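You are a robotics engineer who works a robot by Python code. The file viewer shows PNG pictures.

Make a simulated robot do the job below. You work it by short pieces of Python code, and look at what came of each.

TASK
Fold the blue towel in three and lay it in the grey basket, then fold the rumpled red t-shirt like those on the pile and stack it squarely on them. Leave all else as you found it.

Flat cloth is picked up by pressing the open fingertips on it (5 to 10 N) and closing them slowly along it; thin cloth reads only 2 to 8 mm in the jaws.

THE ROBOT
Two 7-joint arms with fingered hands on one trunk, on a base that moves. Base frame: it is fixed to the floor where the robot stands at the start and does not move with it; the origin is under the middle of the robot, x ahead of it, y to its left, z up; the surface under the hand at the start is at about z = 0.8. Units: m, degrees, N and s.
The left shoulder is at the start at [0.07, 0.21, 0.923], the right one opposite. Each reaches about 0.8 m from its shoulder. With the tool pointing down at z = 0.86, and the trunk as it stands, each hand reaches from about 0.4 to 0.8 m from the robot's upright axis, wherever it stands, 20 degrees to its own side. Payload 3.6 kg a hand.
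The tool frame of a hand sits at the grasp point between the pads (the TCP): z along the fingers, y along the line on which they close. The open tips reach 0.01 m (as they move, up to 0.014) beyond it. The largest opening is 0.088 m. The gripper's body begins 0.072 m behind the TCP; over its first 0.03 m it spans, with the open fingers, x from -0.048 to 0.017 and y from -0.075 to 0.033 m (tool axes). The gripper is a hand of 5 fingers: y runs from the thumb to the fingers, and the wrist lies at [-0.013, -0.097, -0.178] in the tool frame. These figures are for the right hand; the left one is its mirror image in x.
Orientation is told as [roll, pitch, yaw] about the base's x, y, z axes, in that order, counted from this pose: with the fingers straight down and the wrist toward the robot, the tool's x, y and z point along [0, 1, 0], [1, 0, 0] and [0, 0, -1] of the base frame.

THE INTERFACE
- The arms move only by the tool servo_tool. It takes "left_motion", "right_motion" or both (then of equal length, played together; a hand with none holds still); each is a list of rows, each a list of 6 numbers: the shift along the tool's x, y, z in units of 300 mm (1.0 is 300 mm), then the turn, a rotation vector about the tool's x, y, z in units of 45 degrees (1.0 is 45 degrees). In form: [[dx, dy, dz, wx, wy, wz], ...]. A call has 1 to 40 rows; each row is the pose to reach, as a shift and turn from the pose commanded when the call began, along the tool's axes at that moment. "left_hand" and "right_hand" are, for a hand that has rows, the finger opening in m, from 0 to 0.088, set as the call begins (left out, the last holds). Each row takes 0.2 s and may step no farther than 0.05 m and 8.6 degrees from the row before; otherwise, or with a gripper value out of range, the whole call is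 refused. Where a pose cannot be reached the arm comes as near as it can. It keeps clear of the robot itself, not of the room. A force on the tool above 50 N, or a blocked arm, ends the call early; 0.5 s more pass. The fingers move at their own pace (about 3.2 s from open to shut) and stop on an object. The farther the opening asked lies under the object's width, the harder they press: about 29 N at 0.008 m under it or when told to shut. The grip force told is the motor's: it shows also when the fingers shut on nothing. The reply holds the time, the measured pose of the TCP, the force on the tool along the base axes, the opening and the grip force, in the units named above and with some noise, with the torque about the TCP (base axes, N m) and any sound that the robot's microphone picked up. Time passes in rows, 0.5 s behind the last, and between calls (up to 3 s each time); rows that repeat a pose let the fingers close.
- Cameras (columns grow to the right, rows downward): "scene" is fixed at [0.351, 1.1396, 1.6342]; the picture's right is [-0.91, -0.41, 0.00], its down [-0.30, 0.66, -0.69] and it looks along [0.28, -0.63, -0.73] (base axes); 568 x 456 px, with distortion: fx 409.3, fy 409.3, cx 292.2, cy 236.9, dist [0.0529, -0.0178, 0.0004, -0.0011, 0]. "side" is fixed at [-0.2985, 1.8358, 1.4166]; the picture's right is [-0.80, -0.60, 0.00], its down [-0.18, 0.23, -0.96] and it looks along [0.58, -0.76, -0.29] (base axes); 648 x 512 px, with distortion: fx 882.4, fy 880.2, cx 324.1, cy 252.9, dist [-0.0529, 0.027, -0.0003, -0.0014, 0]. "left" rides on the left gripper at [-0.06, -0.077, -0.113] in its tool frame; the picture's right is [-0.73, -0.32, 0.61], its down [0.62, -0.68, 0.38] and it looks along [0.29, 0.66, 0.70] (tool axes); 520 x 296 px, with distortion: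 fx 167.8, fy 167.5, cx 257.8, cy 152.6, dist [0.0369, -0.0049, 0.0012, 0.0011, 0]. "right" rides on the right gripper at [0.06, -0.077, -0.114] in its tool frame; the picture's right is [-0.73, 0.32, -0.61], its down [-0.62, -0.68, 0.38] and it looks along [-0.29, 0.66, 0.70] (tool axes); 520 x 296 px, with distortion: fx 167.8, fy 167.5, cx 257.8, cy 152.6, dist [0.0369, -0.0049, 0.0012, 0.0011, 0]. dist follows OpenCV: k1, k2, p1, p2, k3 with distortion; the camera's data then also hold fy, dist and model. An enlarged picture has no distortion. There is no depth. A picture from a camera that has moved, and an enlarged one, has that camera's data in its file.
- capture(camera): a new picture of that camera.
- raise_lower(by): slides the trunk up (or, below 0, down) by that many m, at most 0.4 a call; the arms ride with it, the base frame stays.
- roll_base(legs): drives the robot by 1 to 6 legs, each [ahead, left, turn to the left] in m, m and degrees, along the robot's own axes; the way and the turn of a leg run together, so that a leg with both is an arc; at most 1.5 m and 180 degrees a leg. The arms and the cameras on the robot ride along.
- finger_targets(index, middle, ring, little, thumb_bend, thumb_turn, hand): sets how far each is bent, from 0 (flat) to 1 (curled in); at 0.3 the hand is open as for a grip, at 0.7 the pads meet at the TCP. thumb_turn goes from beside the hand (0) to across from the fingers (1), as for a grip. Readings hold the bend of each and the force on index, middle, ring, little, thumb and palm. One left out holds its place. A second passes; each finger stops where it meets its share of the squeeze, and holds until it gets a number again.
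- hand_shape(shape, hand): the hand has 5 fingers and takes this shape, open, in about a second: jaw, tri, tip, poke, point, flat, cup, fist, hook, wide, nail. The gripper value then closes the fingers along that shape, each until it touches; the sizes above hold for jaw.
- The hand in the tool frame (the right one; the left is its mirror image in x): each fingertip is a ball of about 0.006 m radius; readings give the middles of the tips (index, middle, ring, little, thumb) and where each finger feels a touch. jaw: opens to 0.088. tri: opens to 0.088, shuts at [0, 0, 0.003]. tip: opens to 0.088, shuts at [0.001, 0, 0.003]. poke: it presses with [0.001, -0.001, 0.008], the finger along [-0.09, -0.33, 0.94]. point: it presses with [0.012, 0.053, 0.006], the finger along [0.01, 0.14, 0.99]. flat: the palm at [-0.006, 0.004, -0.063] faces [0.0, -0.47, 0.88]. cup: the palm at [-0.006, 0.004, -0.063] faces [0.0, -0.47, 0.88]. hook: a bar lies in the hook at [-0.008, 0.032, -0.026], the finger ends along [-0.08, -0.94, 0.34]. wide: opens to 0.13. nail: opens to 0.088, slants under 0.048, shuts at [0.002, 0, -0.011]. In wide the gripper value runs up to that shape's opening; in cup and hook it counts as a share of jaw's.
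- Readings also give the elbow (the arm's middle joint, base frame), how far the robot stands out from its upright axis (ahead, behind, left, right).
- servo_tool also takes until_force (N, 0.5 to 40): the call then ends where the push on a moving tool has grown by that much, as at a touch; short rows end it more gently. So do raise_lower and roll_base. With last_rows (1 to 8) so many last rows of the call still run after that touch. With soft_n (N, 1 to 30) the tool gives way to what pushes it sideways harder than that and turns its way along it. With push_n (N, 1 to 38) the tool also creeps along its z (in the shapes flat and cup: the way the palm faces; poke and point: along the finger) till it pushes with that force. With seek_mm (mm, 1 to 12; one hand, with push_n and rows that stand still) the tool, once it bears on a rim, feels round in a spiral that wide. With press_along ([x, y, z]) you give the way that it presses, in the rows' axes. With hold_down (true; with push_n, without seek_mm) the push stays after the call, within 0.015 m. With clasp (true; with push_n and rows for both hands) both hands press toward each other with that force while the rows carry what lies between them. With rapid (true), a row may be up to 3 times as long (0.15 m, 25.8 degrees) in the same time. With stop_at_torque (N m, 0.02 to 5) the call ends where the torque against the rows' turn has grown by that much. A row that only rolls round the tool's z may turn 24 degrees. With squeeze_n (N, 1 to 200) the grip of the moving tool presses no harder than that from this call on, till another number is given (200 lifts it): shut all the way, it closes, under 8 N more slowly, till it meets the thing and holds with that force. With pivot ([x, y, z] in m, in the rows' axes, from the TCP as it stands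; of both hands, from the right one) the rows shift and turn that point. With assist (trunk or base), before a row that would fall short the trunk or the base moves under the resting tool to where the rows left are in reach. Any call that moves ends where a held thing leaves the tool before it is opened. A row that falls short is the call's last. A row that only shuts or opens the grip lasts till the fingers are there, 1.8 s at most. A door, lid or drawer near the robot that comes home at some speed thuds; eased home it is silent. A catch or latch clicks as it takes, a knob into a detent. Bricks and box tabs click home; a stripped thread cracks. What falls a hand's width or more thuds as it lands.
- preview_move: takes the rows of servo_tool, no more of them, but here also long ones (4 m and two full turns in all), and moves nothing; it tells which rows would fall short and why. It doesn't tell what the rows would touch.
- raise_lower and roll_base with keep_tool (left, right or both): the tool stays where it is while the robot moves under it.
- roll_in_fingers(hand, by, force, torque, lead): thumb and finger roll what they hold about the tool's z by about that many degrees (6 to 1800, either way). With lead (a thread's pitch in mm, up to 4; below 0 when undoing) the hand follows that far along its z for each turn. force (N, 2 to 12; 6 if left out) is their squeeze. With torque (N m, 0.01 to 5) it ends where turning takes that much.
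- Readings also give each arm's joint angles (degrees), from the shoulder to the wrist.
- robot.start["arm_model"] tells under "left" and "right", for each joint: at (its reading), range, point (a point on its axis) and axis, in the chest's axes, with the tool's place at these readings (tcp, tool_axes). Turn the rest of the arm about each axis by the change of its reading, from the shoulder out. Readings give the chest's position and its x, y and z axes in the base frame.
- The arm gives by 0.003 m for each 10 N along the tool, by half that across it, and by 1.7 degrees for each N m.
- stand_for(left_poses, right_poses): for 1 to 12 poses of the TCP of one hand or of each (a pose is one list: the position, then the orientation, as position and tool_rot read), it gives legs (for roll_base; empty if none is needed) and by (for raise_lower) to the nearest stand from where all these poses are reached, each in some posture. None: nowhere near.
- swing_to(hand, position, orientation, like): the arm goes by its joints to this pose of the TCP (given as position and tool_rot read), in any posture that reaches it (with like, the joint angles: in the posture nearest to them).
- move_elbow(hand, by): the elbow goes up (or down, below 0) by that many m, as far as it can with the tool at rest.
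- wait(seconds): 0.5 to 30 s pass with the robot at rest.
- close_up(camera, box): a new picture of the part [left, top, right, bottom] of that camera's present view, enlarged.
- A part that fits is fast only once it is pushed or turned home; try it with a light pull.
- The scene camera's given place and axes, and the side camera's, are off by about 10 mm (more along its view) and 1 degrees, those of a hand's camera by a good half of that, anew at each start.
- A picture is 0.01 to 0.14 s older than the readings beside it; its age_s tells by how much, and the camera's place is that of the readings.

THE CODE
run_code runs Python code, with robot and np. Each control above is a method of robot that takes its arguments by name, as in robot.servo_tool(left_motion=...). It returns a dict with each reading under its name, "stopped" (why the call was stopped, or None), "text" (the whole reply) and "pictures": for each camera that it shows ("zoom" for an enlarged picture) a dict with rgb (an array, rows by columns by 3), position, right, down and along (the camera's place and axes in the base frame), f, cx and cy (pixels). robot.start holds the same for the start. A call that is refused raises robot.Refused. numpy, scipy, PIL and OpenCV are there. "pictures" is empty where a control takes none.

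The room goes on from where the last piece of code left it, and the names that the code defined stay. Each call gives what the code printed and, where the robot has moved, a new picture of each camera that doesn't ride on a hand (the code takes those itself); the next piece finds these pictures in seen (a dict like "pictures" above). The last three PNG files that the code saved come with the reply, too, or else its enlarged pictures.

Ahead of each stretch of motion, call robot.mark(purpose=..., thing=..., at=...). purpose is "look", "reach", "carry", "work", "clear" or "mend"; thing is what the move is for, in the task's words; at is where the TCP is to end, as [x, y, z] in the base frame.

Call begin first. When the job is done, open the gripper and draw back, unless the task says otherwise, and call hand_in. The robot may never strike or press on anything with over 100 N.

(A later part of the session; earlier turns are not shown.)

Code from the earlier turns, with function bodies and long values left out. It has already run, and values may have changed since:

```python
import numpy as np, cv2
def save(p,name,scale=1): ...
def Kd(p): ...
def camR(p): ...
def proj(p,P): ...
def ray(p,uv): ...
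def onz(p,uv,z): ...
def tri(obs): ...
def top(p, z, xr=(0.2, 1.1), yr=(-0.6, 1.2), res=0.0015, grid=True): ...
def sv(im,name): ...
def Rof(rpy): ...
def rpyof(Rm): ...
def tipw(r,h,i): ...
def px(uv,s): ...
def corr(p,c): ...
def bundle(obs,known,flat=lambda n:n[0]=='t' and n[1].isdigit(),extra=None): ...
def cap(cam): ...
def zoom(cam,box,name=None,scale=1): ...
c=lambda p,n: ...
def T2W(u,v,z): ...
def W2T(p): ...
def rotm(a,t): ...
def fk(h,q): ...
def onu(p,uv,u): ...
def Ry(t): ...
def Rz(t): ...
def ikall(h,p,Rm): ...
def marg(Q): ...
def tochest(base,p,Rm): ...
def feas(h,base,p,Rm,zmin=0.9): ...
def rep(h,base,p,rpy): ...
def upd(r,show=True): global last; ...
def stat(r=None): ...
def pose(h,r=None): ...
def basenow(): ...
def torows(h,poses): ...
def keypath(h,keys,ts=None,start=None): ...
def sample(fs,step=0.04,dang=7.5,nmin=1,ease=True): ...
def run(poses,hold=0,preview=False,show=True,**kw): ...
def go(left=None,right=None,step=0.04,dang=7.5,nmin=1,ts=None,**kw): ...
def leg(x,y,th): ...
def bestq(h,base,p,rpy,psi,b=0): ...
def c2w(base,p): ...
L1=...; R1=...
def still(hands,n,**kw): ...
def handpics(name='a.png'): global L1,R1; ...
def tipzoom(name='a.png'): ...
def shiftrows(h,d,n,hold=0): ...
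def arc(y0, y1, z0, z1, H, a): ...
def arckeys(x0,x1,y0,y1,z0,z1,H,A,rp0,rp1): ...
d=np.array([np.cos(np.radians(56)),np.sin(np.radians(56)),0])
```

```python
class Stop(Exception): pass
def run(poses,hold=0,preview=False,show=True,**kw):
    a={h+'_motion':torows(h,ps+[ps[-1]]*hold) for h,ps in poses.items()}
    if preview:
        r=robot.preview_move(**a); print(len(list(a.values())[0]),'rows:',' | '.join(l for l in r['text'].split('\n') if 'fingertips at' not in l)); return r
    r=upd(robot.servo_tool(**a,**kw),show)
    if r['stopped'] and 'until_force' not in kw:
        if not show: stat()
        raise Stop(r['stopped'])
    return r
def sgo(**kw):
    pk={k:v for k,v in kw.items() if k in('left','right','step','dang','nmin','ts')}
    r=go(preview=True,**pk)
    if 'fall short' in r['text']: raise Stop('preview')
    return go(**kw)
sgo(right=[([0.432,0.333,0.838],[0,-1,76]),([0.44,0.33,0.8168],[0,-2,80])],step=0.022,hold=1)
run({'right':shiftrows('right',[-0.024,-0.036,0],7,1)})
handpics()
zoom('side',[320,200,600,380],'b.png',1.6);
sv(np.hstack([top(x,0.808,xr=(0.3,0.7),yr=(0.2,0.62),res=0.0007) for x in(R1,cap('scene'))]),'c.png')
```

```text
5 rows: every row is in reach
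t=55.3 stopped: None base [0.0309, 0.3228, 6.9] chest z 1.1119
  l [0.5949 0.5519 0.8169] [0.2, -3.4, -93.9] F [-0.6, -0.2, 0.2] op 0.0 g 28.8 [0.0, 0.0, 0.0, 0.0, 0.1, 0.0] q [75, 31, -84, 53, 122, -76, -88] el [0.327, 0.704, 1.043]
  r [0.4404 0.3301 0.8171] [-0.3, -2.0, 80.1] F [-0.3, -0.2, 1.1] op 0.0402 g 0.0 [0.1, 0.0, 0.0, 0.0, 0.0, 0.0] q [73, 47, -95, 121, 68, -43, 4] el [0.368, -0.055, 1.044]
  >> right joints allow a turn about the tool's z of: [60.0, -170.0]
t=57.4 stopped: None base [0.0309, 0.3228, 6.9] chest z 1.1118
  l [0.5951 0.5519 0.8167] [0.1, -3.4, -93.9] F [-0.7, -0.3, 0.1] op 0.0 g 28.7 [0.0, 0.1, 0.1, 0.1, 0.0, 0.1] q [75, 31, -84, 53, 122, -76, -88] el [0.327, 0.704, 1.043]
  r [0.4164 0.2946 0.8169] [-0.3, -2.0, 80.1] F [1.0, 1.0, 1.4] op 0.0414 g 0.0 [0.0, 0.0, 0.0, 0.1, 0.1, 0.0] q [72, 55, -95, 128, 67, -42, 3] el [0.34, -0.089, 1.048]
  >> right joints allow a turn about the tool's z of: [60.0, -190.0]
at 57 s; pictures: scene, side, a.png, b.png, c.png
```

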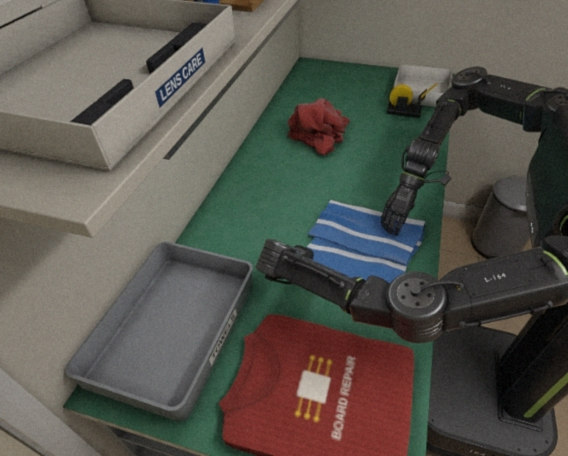

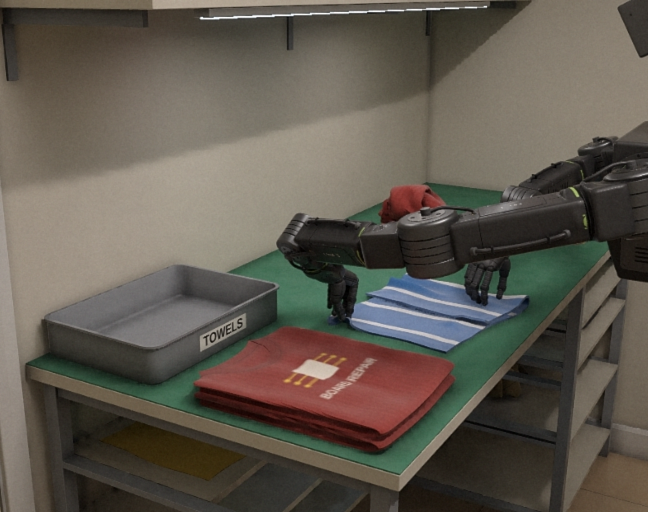

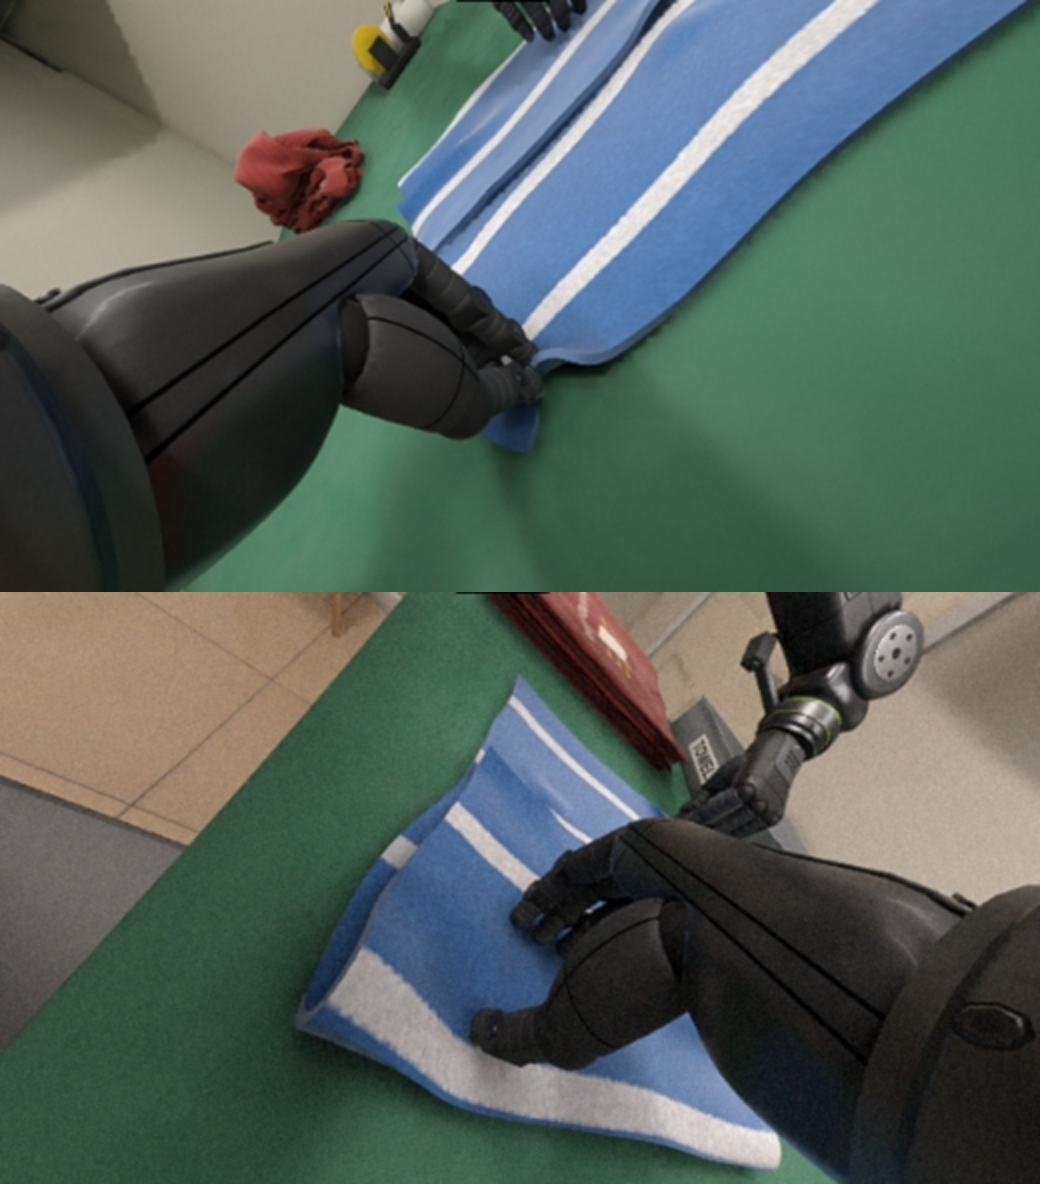

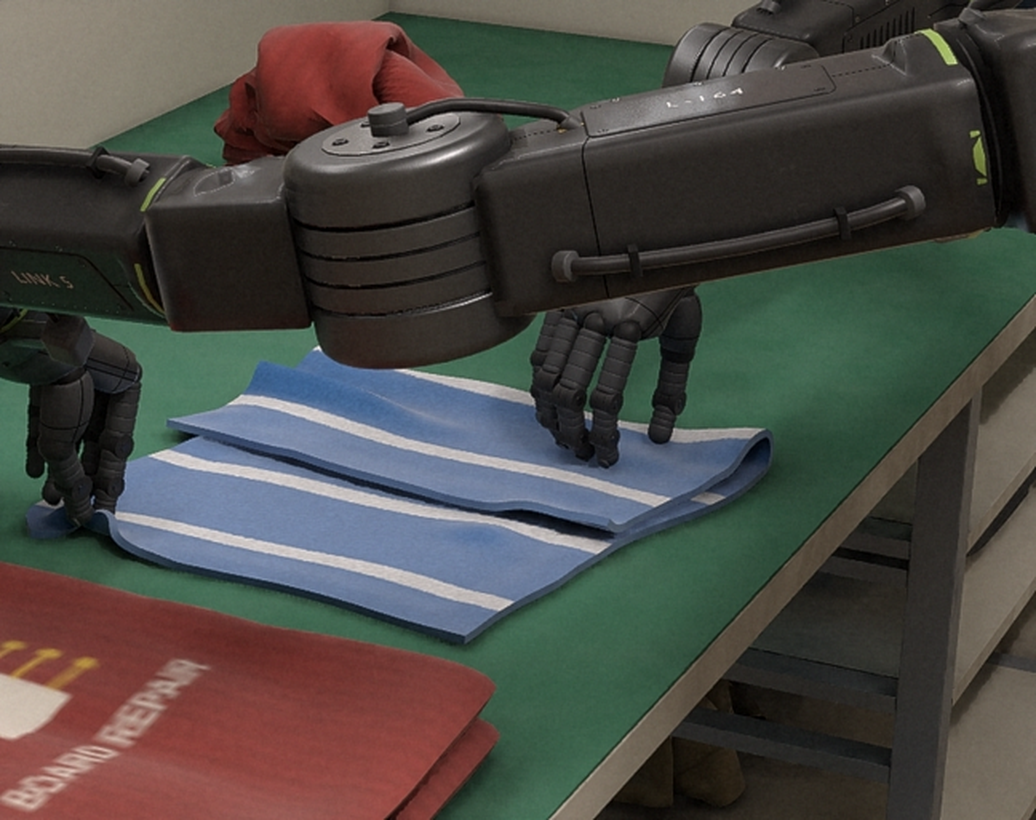

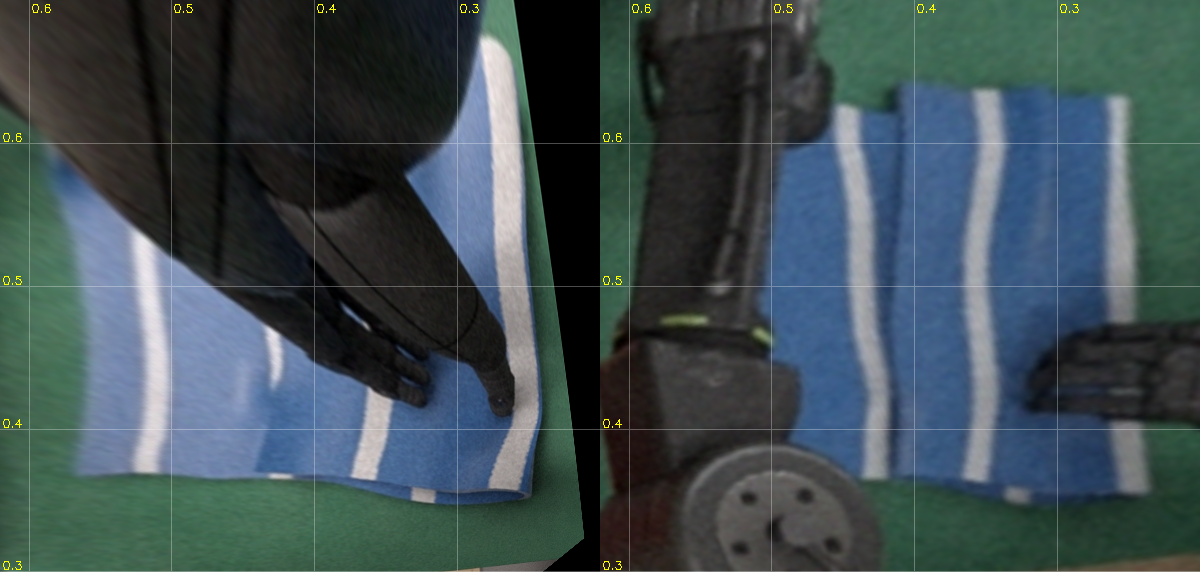

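```python
robot.mark(purpose='reach',thing='blue towel',at=[0.392,0.55,0.811])
sgo(right=[([0.416,0.30,0.842],None),([0.405,0.42,0.862],[0,0,88]),([0.393,0.54,0.838],[0,1,90]),([0.392,0.549,0.816],[0,1,90])],step=0.04,right_hand=0.046)
run({'right':shiftrows('right',[0,0,-0.003],2,3)},push_n=6)
tipzoom()
R1=cap('right');sv(top(R1,0.805,xr=(0.3,0.6),yr=(0.4,0.65),res=0.0005),'b.png')
```

```text
9 rows: every row is in reach
t=60.3 stopped: None base [0.0309, 0.3228, 6.9] chest z 1.1119
  l [0.595  0.5527 0.8166] [0.2, -3.4, -93.9] F [-0.7, -0.2, 0.2] op 0.0 g 29.3 [0.0, 0.0, 0.1, 0.0, 0.0, 0.0] q [75, 31, -84, 53, 122, -75, -88] el [0.327, 0.704, 1.043]
  r [0.3916 0.5489 0.8167] [0.3, 1.0, 89.9] F [0.0, 0.5, 0.2] op 0.0462 g 0.0 [0.0, 0.0, 0.0, 0.1, 0.0, 0.0] q [75, 4, -95, 95, 68, -50, 12] el [0.419, 0.163, 1.028]
  >> right joints allow a turn about the tool's z of: [90.0, -80.0]
t=61.5 stopped: None base [0.0309, 0.3228, 6.9] chest z 1.1119
  l [0.5947 0.5525 0.8167] [0.2, -3.4, -93.9] F [-0.6, 0.1, 0.0] op 0.0 g 29.3 [0.0, 0.1, 0.0, 0.0, 0.0, 0.0] q [75, 31, -84, 52, 122, -76, -88] el [0.327, 0.704, 1.043]
  r [0.3923 0.5486 0.8106] [0.3, 1.3, 89.9] F [-0.5, 0.3, 7.1] op 0.0468 g 0.1 [0.0, 0.3, 0.1, 0.0, 0.0, 0.0] q [74, 4, -95, 94, 67, -50, 11] el [0.418, 0.164, 1.025]
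  >> left_mean force: [-0.54, -0.07, 0.18] | right_mean force: [-0.42, 0.16, 5.52] | right joints allow a turn about the tool's z of: [90.0, -80.0]
at 62 s; pictures: scene, side, a.png, b.png
```

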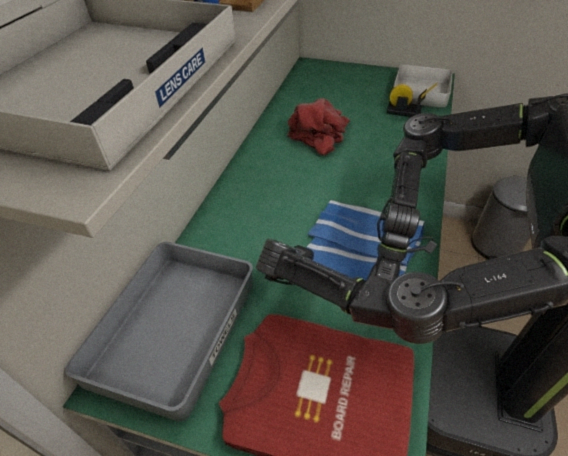

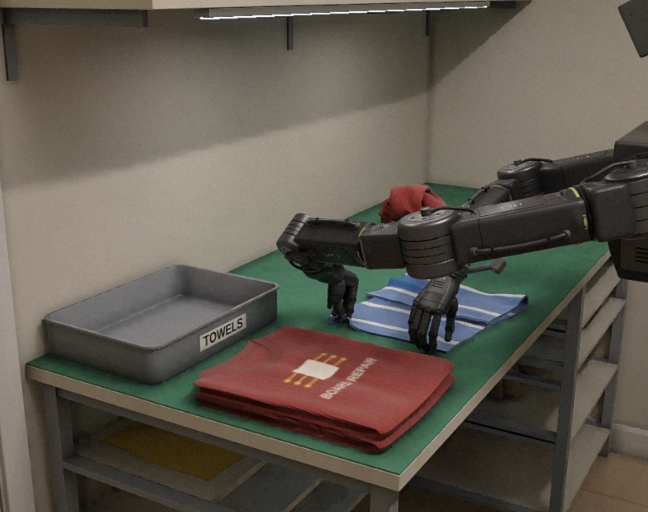

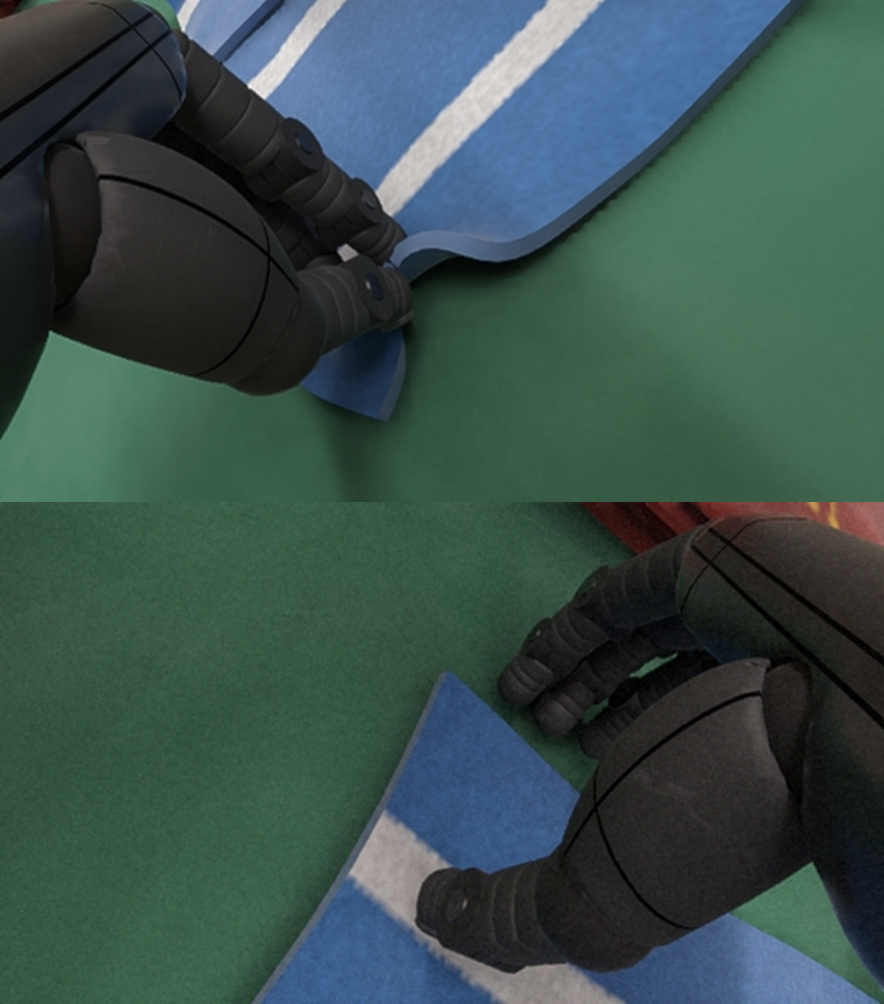

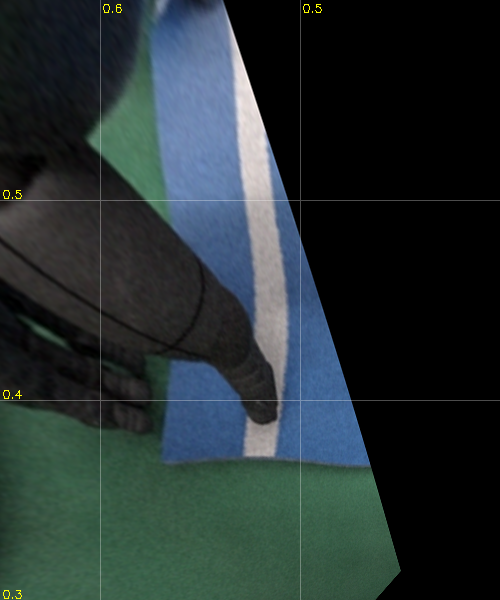

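```python
run({'right':shiftrows('right',[0,0,0],8,2)},push_n=6,right_hand=0.0)
robot.mark(purpose='work',thing='blue towel',at=[0.385,0.308,0.832])
A=[0.1,0.2,0.3]
aL=lambda A:arckeys(0.595,0.602,0.552,0.290,0.817,0.832,0.09,A,[0,-3,-94],[0,-3,-90])
aR=lambda A:arckeys(0.392,0.380,0.548,0.306,0.811,0.832,0.09,A,[0,1,90],[0,-12,90])
sgo(left=aL(A),right=aR(A),step=0.022)
tipzoom()
zoom('side',[320,200,600,380],'b.png',1.6);
```

```text
t=65.9 stopped: None base [0.0309, 0.3228, 6.9] chest z 1.1118
  l [0.5949 0.5524 0.8168] [0.2, -3.4, -93.9] F [-1.0, 0.2, 0.2] op 0.0 g 29.1 [0.1, 0.1, 0.1, 0.0, 0.0, 0.0] q [75, 31, -84, 53, 122, -76, -88] el [0.327, 0.704, 1.043]
  r [0.3931 0.5476 0.8109] [0.2, 1.1, 89.9] F [1.2, -1.7, 4.9] op 0.0 g 28.7 [0.0, 0.0, 0.0, 0.0, 0.1, 0.0] q [74, 4, -95, 94, 67, -50, 11] el [0.418, 0.163, 1.025]
  >> left_mean force: [-1.0, 0.2, 0.26] | right_mean force: [1.86, -1.88, 6.05] | right joints allow a turn about the tool's z of: [90.0, -80.0]
6 rows: every row is in reach
t=67.6 stopped: None base [0.0309, 0.3228, 6.9] chest z 1.112
  l [0.5968 0.4916 0.8944] [-0.2, -2.9, -92.9] F [-2.5, 0.2, -0.5] op 0.0 g 28.8 [0.0, 0.0, 0.1, 0.0, 0.1, 0.0] q [84, 30, -87, 63, 123, -73, -73] el [0.338, 0.698, 1.084]
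  r [0.3885 0.4922 0.888 ] [-0.1, -3.2, 90.1] F [2.2, 0.7, 0.2] op 0.0 g 28.9 [0.1, 0.0, 0.1, 0.0, 0.0, 0.1] q [79, 17, -89, 112, 70, -53, 14] el [0.427, 0.094, 1.056]
  >> left joints allow a turn about the tool's z of: [10.0, -180.0] | right joints allow a turn about the tool's z of: [110.0, -100.0]
at 68 s; pictures: scene, side, a.png, b.png
```

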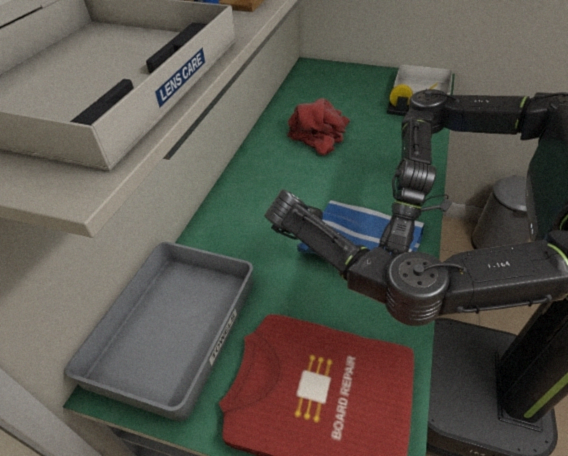

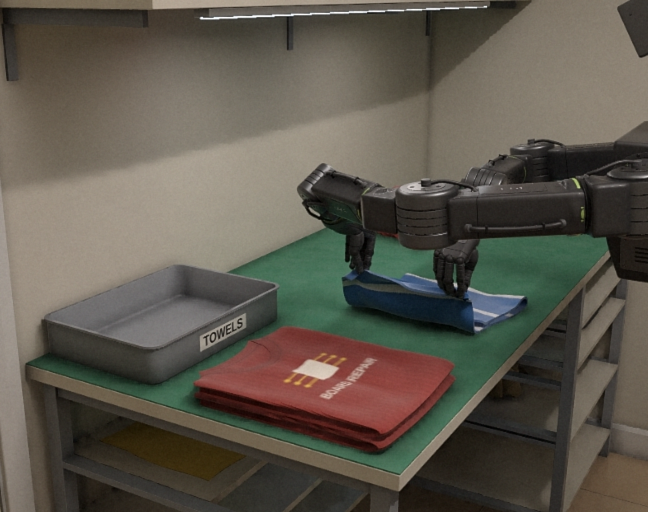

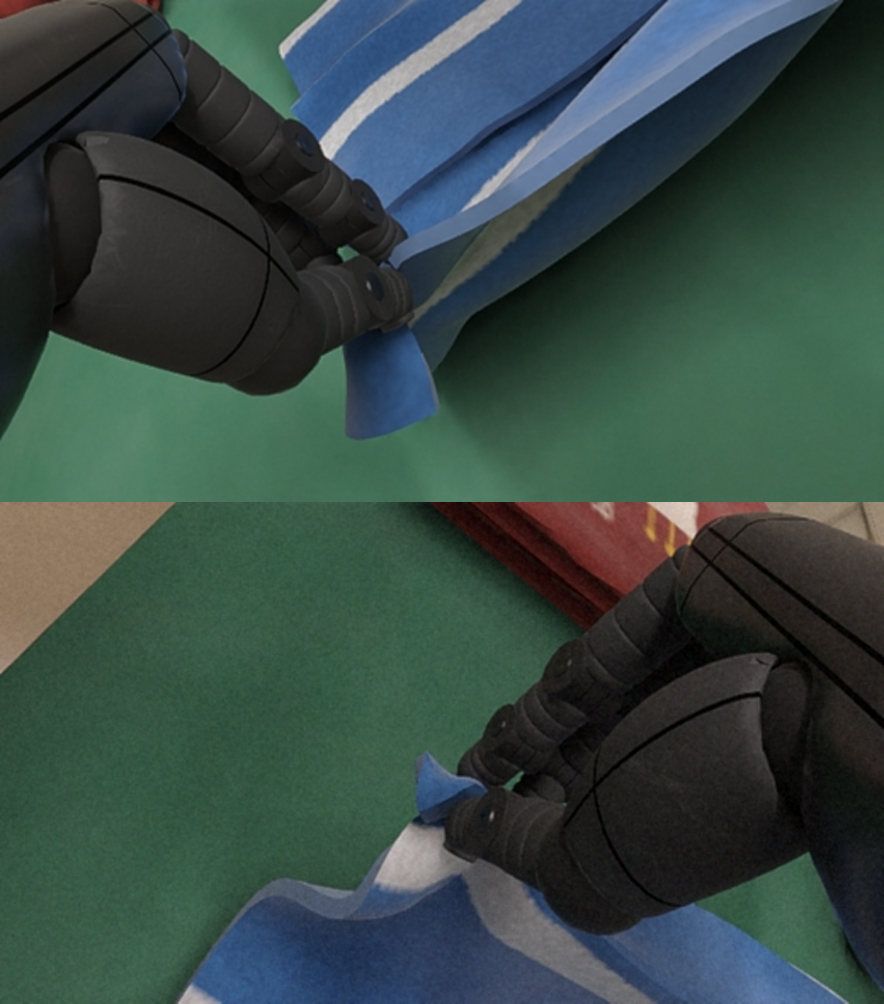

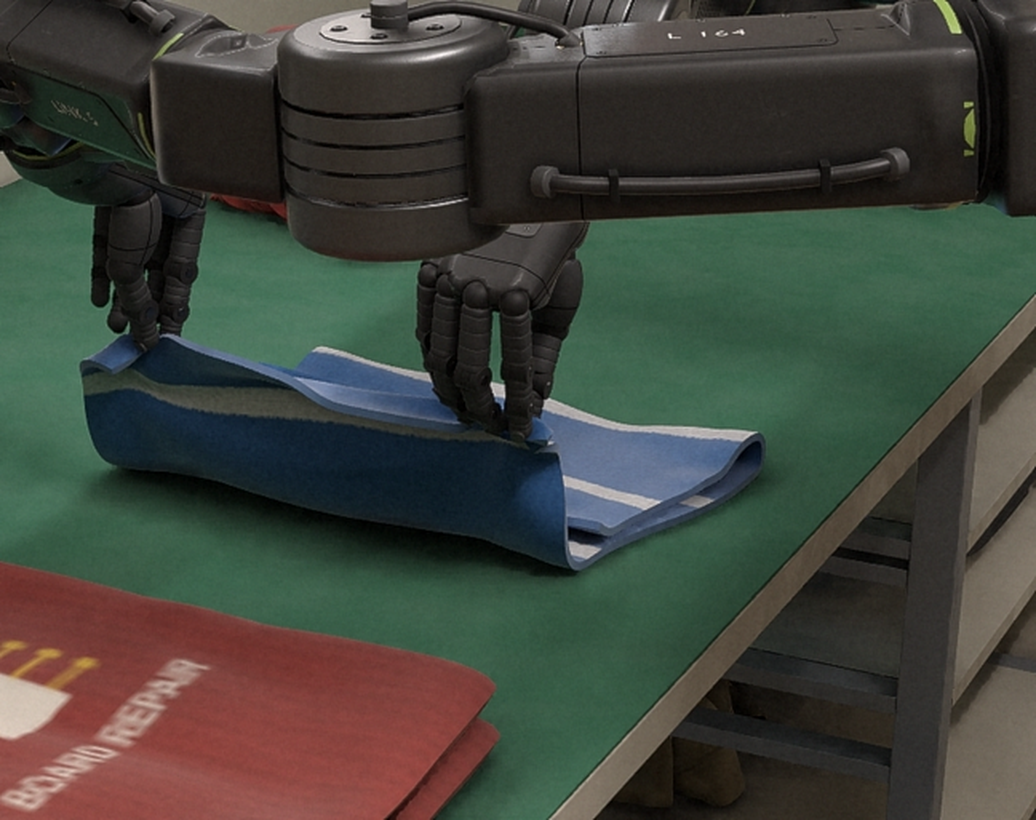

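```python
A=[0.4,0.5,0.6,0.7,0.8,0.9,1.0]
aL=lambda A:arckeys(0.597,0.593,0.552,0.295,0.817,0.832,0.09,A,[0,-3,-94],[0,-3,-88])
aR=lambda A:arckeys(0.392,0.385,0.548,0.304,0.811,0.832,0.09,A,[0,1,90],[0,-12,90])
sgo(left=aL(A),right=aR(A),step=0.022)
handpics()
zoom('side',[320,200,600,380],'b.png',1.6);
sv(top(cap('scene'),0.815,xr=(0.25,0.75),yr=(0,0.7),res=0.0008),'c.png')
```

```text
12 rows: every row is in reach
t=70.7 stopped: None base [0.0309, 0.3228, 6.9] chest z 1.1121
  l [0.5935 0.2934 0.8324] [0.1, -2.8, -88.1] F [-2.4, 0.3, 0.7] op 0.0 g 28.8 [0.0, 0.0, 0.0, 0.1, 0.0, 0.0] q [79, 7, -92, 58, 115, -55, -56] el [0.375, 0.582, 1.054]
  r [0.3847 0.3025 0.8322] [0.2, -11.9, 89.8] F [3.1, 0.9, 1.2] op 0.0 g 29.3 [0.0, 0.0, 0.1, 0.0, 0.0, 0.0] q [66, 60, -90, 131, 80, -35, -17] el [0.318, -0.106, 1.038]
  >> left joints allow a turn about the tool's z of: [20.0, -30.0] | right joints allow a turn about the tool's z of: [40.0, -200.0]
at 71 s; pictures: scene, side, a.png, b.png, c.png
```

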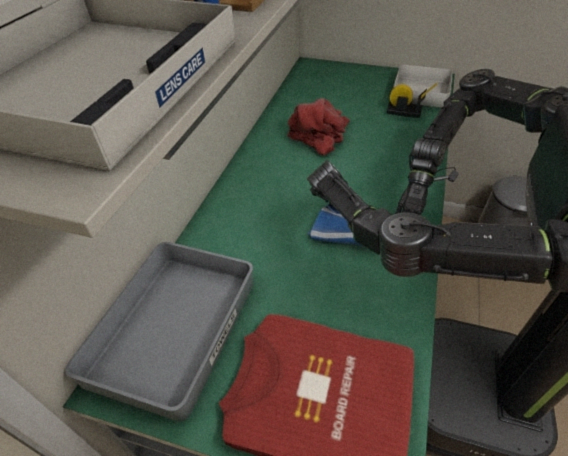

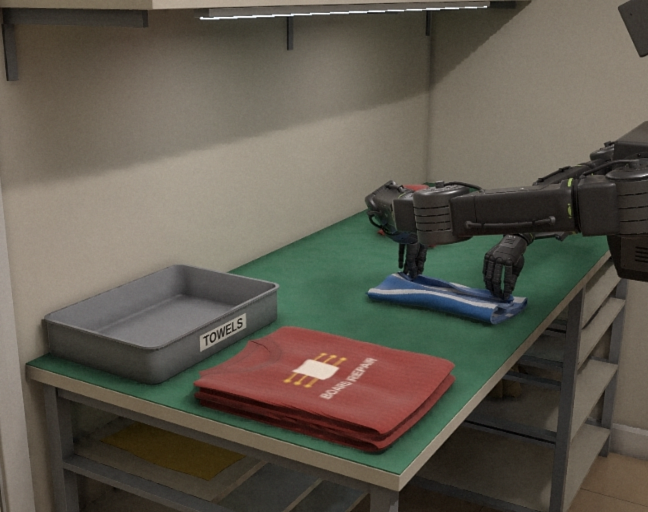

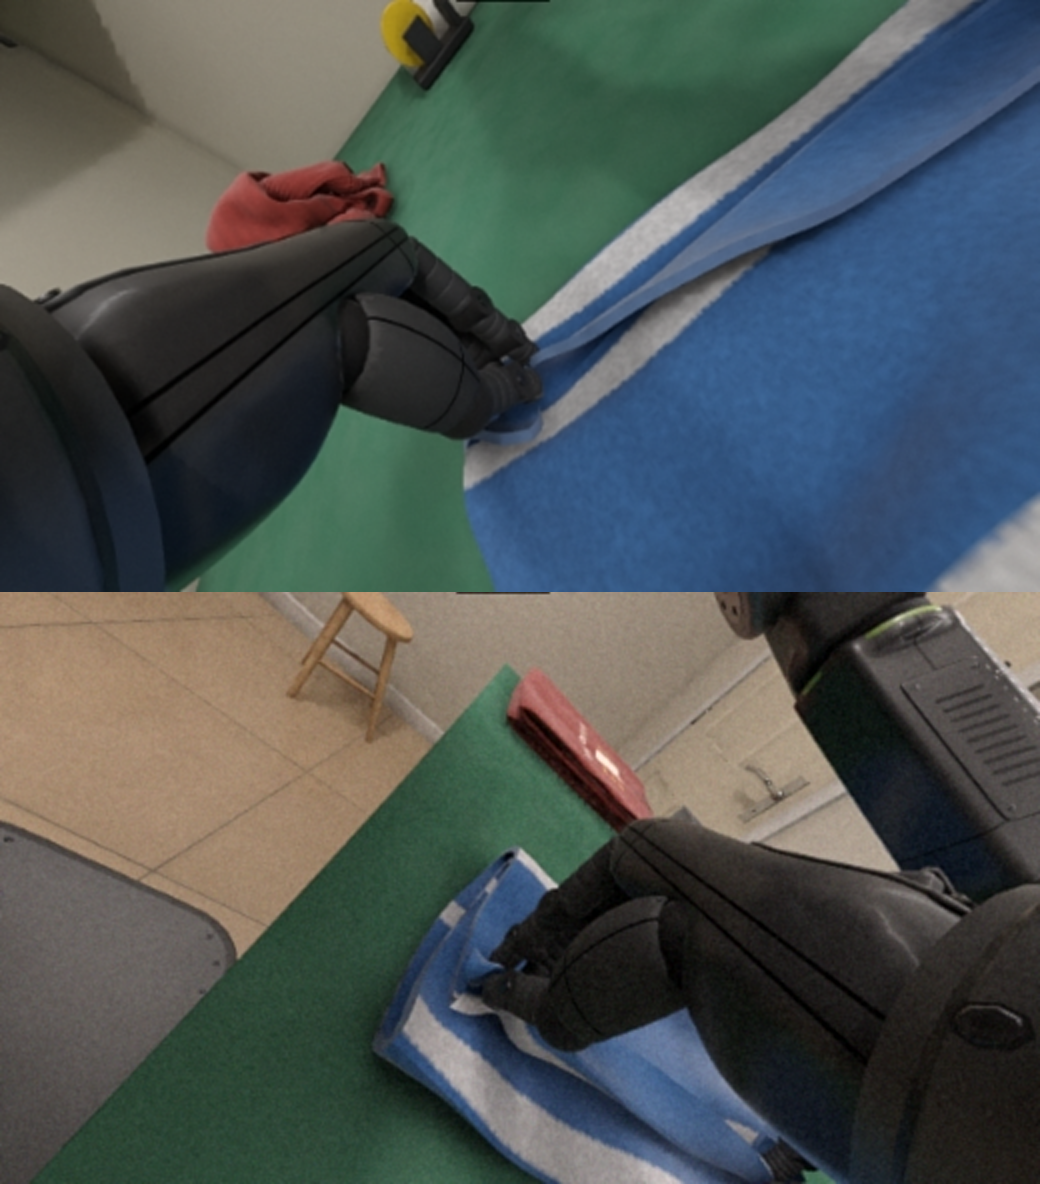

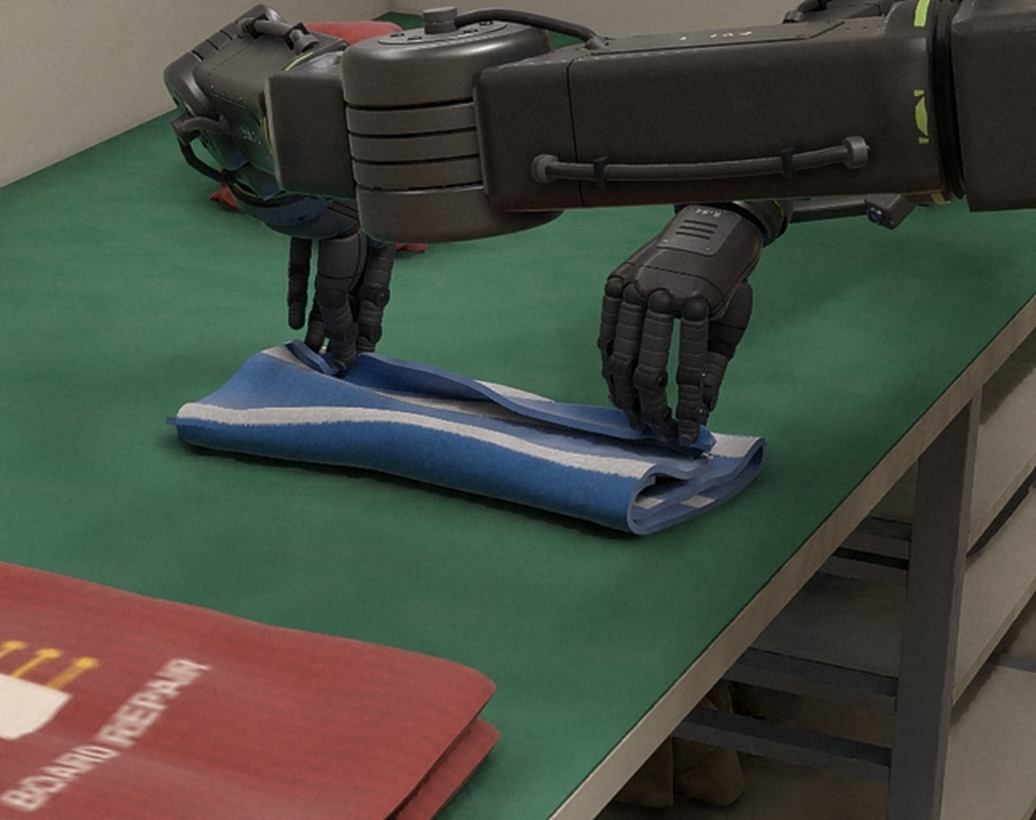

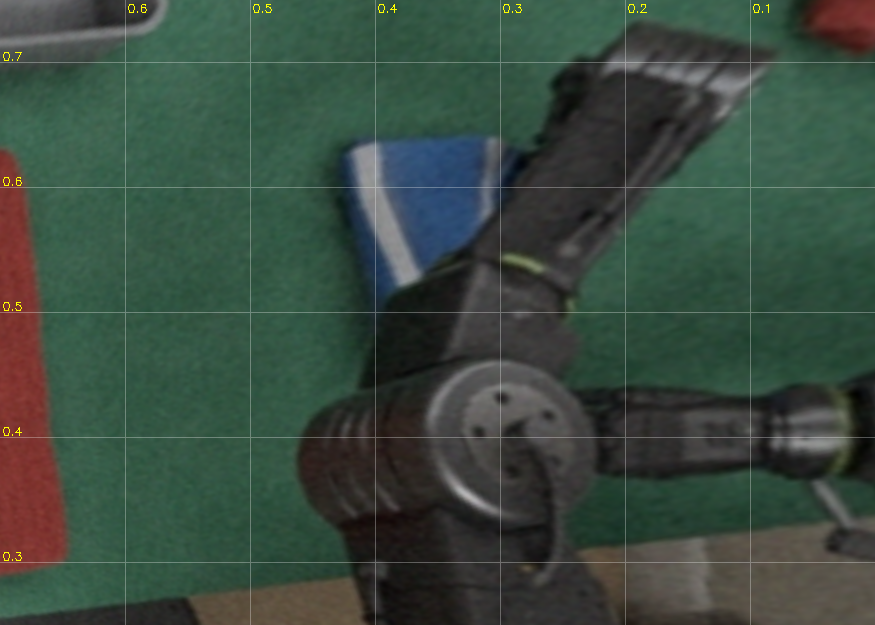

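```python
robot.mark(purpose='clear',thing='blue towel',at=[0.385,0.30,0.87])
run({'left':shiftrows('left',[0,0,0.002],8,1),'right':shiftrows('right',[0,0,0.002],8,1)},left_hand=0.05,right_hand=0.05)
tipzoom()
zoom('side',[350,240,550,340],'b.png',1.6);
```

```text
t=74.6 stopped: None base [0.0309, 0.3228, 6.9] chest z 1.1121
  l [0.5933 0.2952 0.8348] [0.2, -2.8, -88.1] F [-0.1, -0.1, 0.0] op 0.0492 g 0.1 [0.0, 0.0, 0.0, 0.0, 0.0, 0.0] q [80, 7, -92, 58, 115, -55, -56] el [0.375, 0.585, 1.056]
  r [0.3837 0.3046 0.8338] [0.3, -11.9, 89.8] F [0.5, 0.2, 0.5] op 0.0495 g 0.1 [0.1, 0.1, 0.0, 0.0, 0.0, 0.0] q [66, 59, -90, 131, 79, -35, -17] el [0.319, -0.105, 1.038]
  >> left joints allow a turn about the tool's z of: [20.0, -30.0] | right joints allow a turn about the tool's z of: [40.0, -200.0]
at 75 s; pictures: scene, side, a.png, b.png
```

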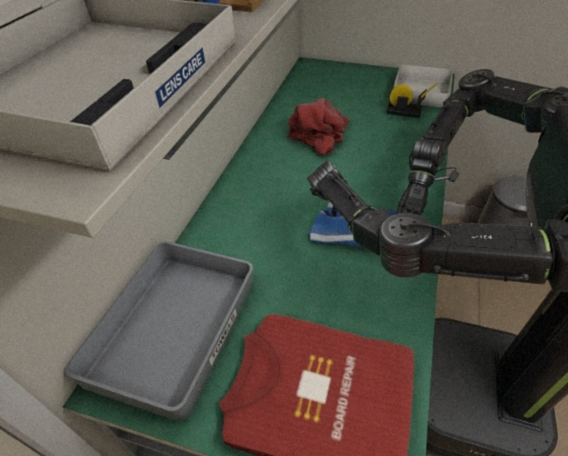

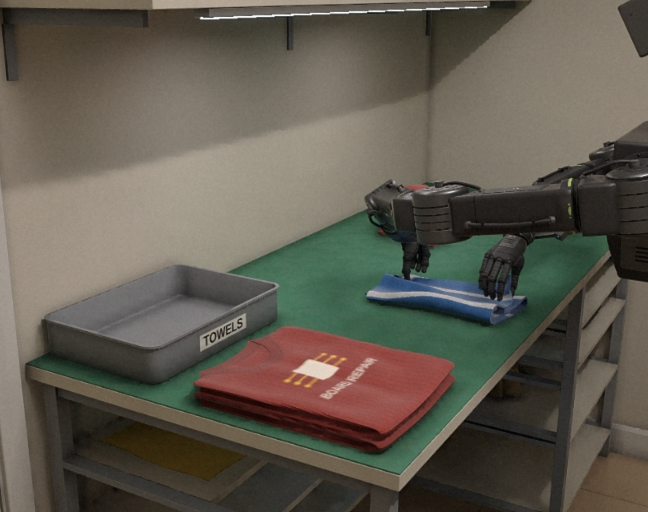

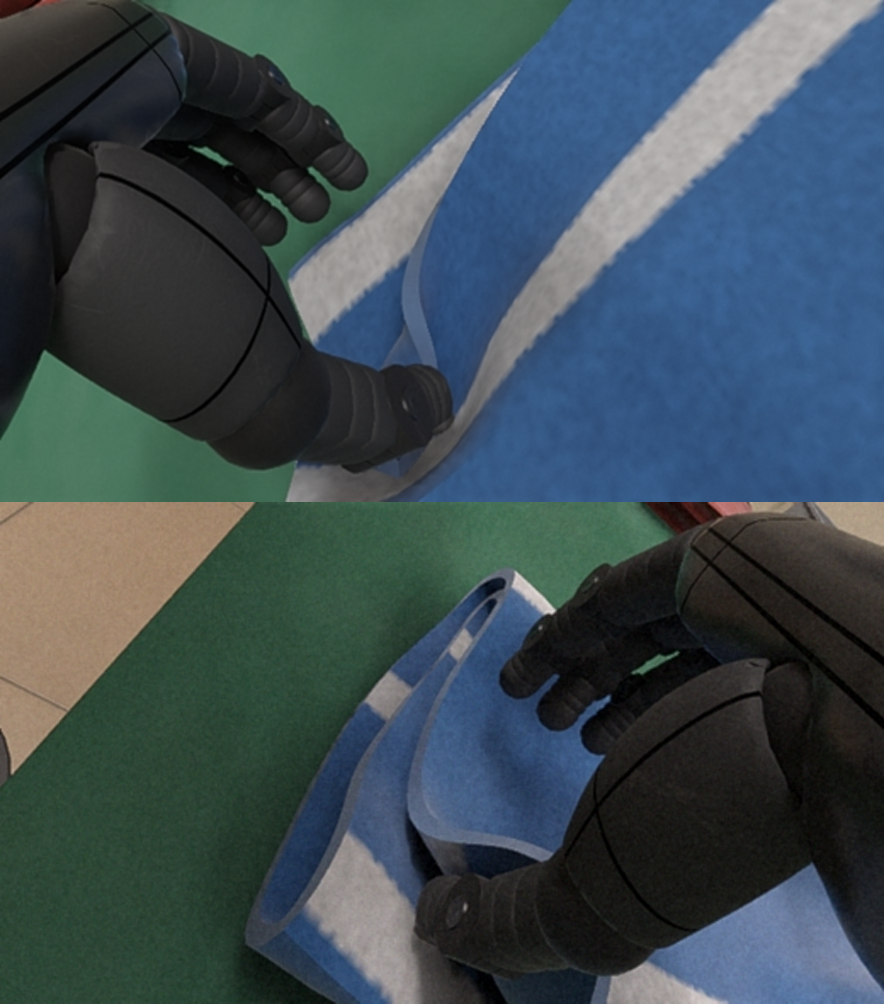

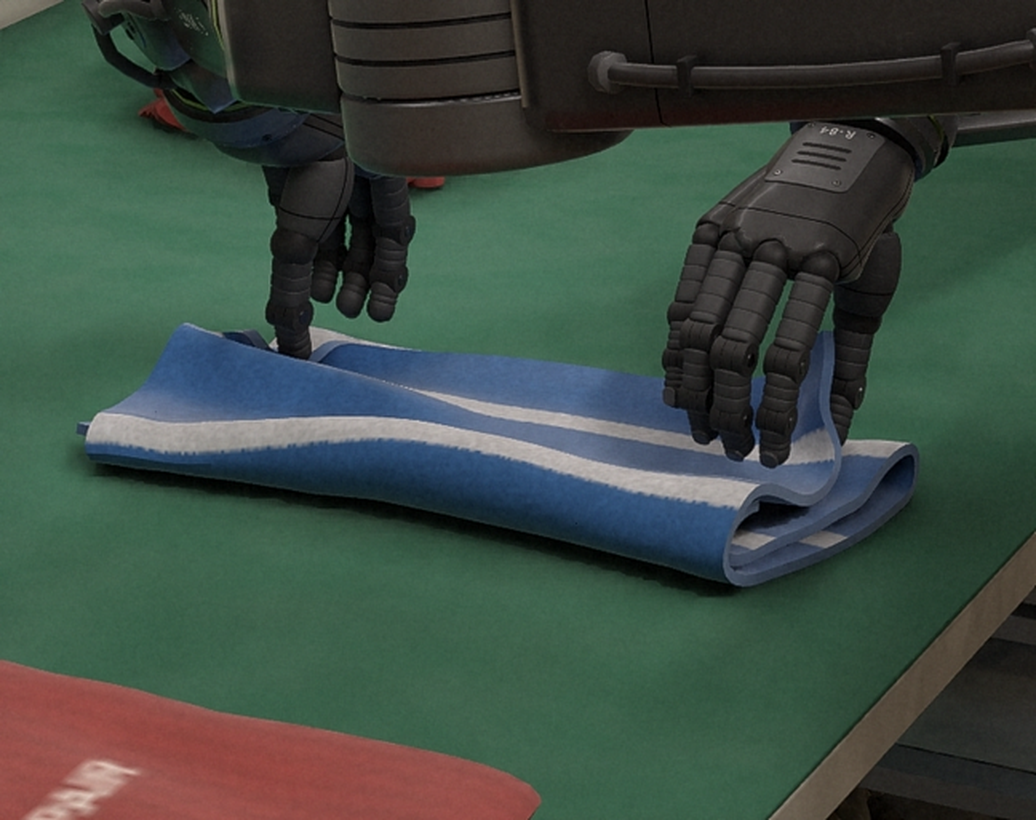

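```python
sgo(left=[([0.593,0.297,0.86],None),([0.605,0.31,0.885],[0,-2,-70])],right=[([0.383,0.29,0.855],None),([0.375,0.29,0.885],[0,-6,80])],step=0.02)
handpics()
zoom('side',[350,240,550,340],'b.png',1.6);
sv(np.hstack([top(x,0.82,xr=(0.3,0.7),yr=(0.15,0.5),res=0.0007) for x in(L1,R1,cap('scene'))]),'c.png')
```

```text
6 rows: every row is in reach
t=76.4 stopped: None base [0.0309, 0.3228, 6.9] chest z 1.1119
  l [0.6051 0.3102 0.8846] [0.0, -2.4, -69.8] F [-0.3, 0.3, -0.5] op 0.0492 g 0.1 [0.1, 0.1, 0.0, 0.0, 0.0, 0.1] q [89, 13, -99, 71, 109, -44, -27] el [0.374, 0.618, 1.104]
  r [0.3749 0.2899 0.8854] [0.0, -6.2, 80.3] F [0.3, 0.2, -0.3] op 0.0495 g 0.1 [0.1, 0.0, 0.0, 0.0, 0.0, 0.1] q [74, 62, -88, 142, 70, -46, 8] el [0.318, -0.114, 1.067]
  >> left joints allow a turn about the tool's z of: [40.0, -20.0] | right joints allow a turn about the tool's z of: [0.0, -200.0]
at 76 s; pictures: scene, side, a.png, b.png, c.png
```

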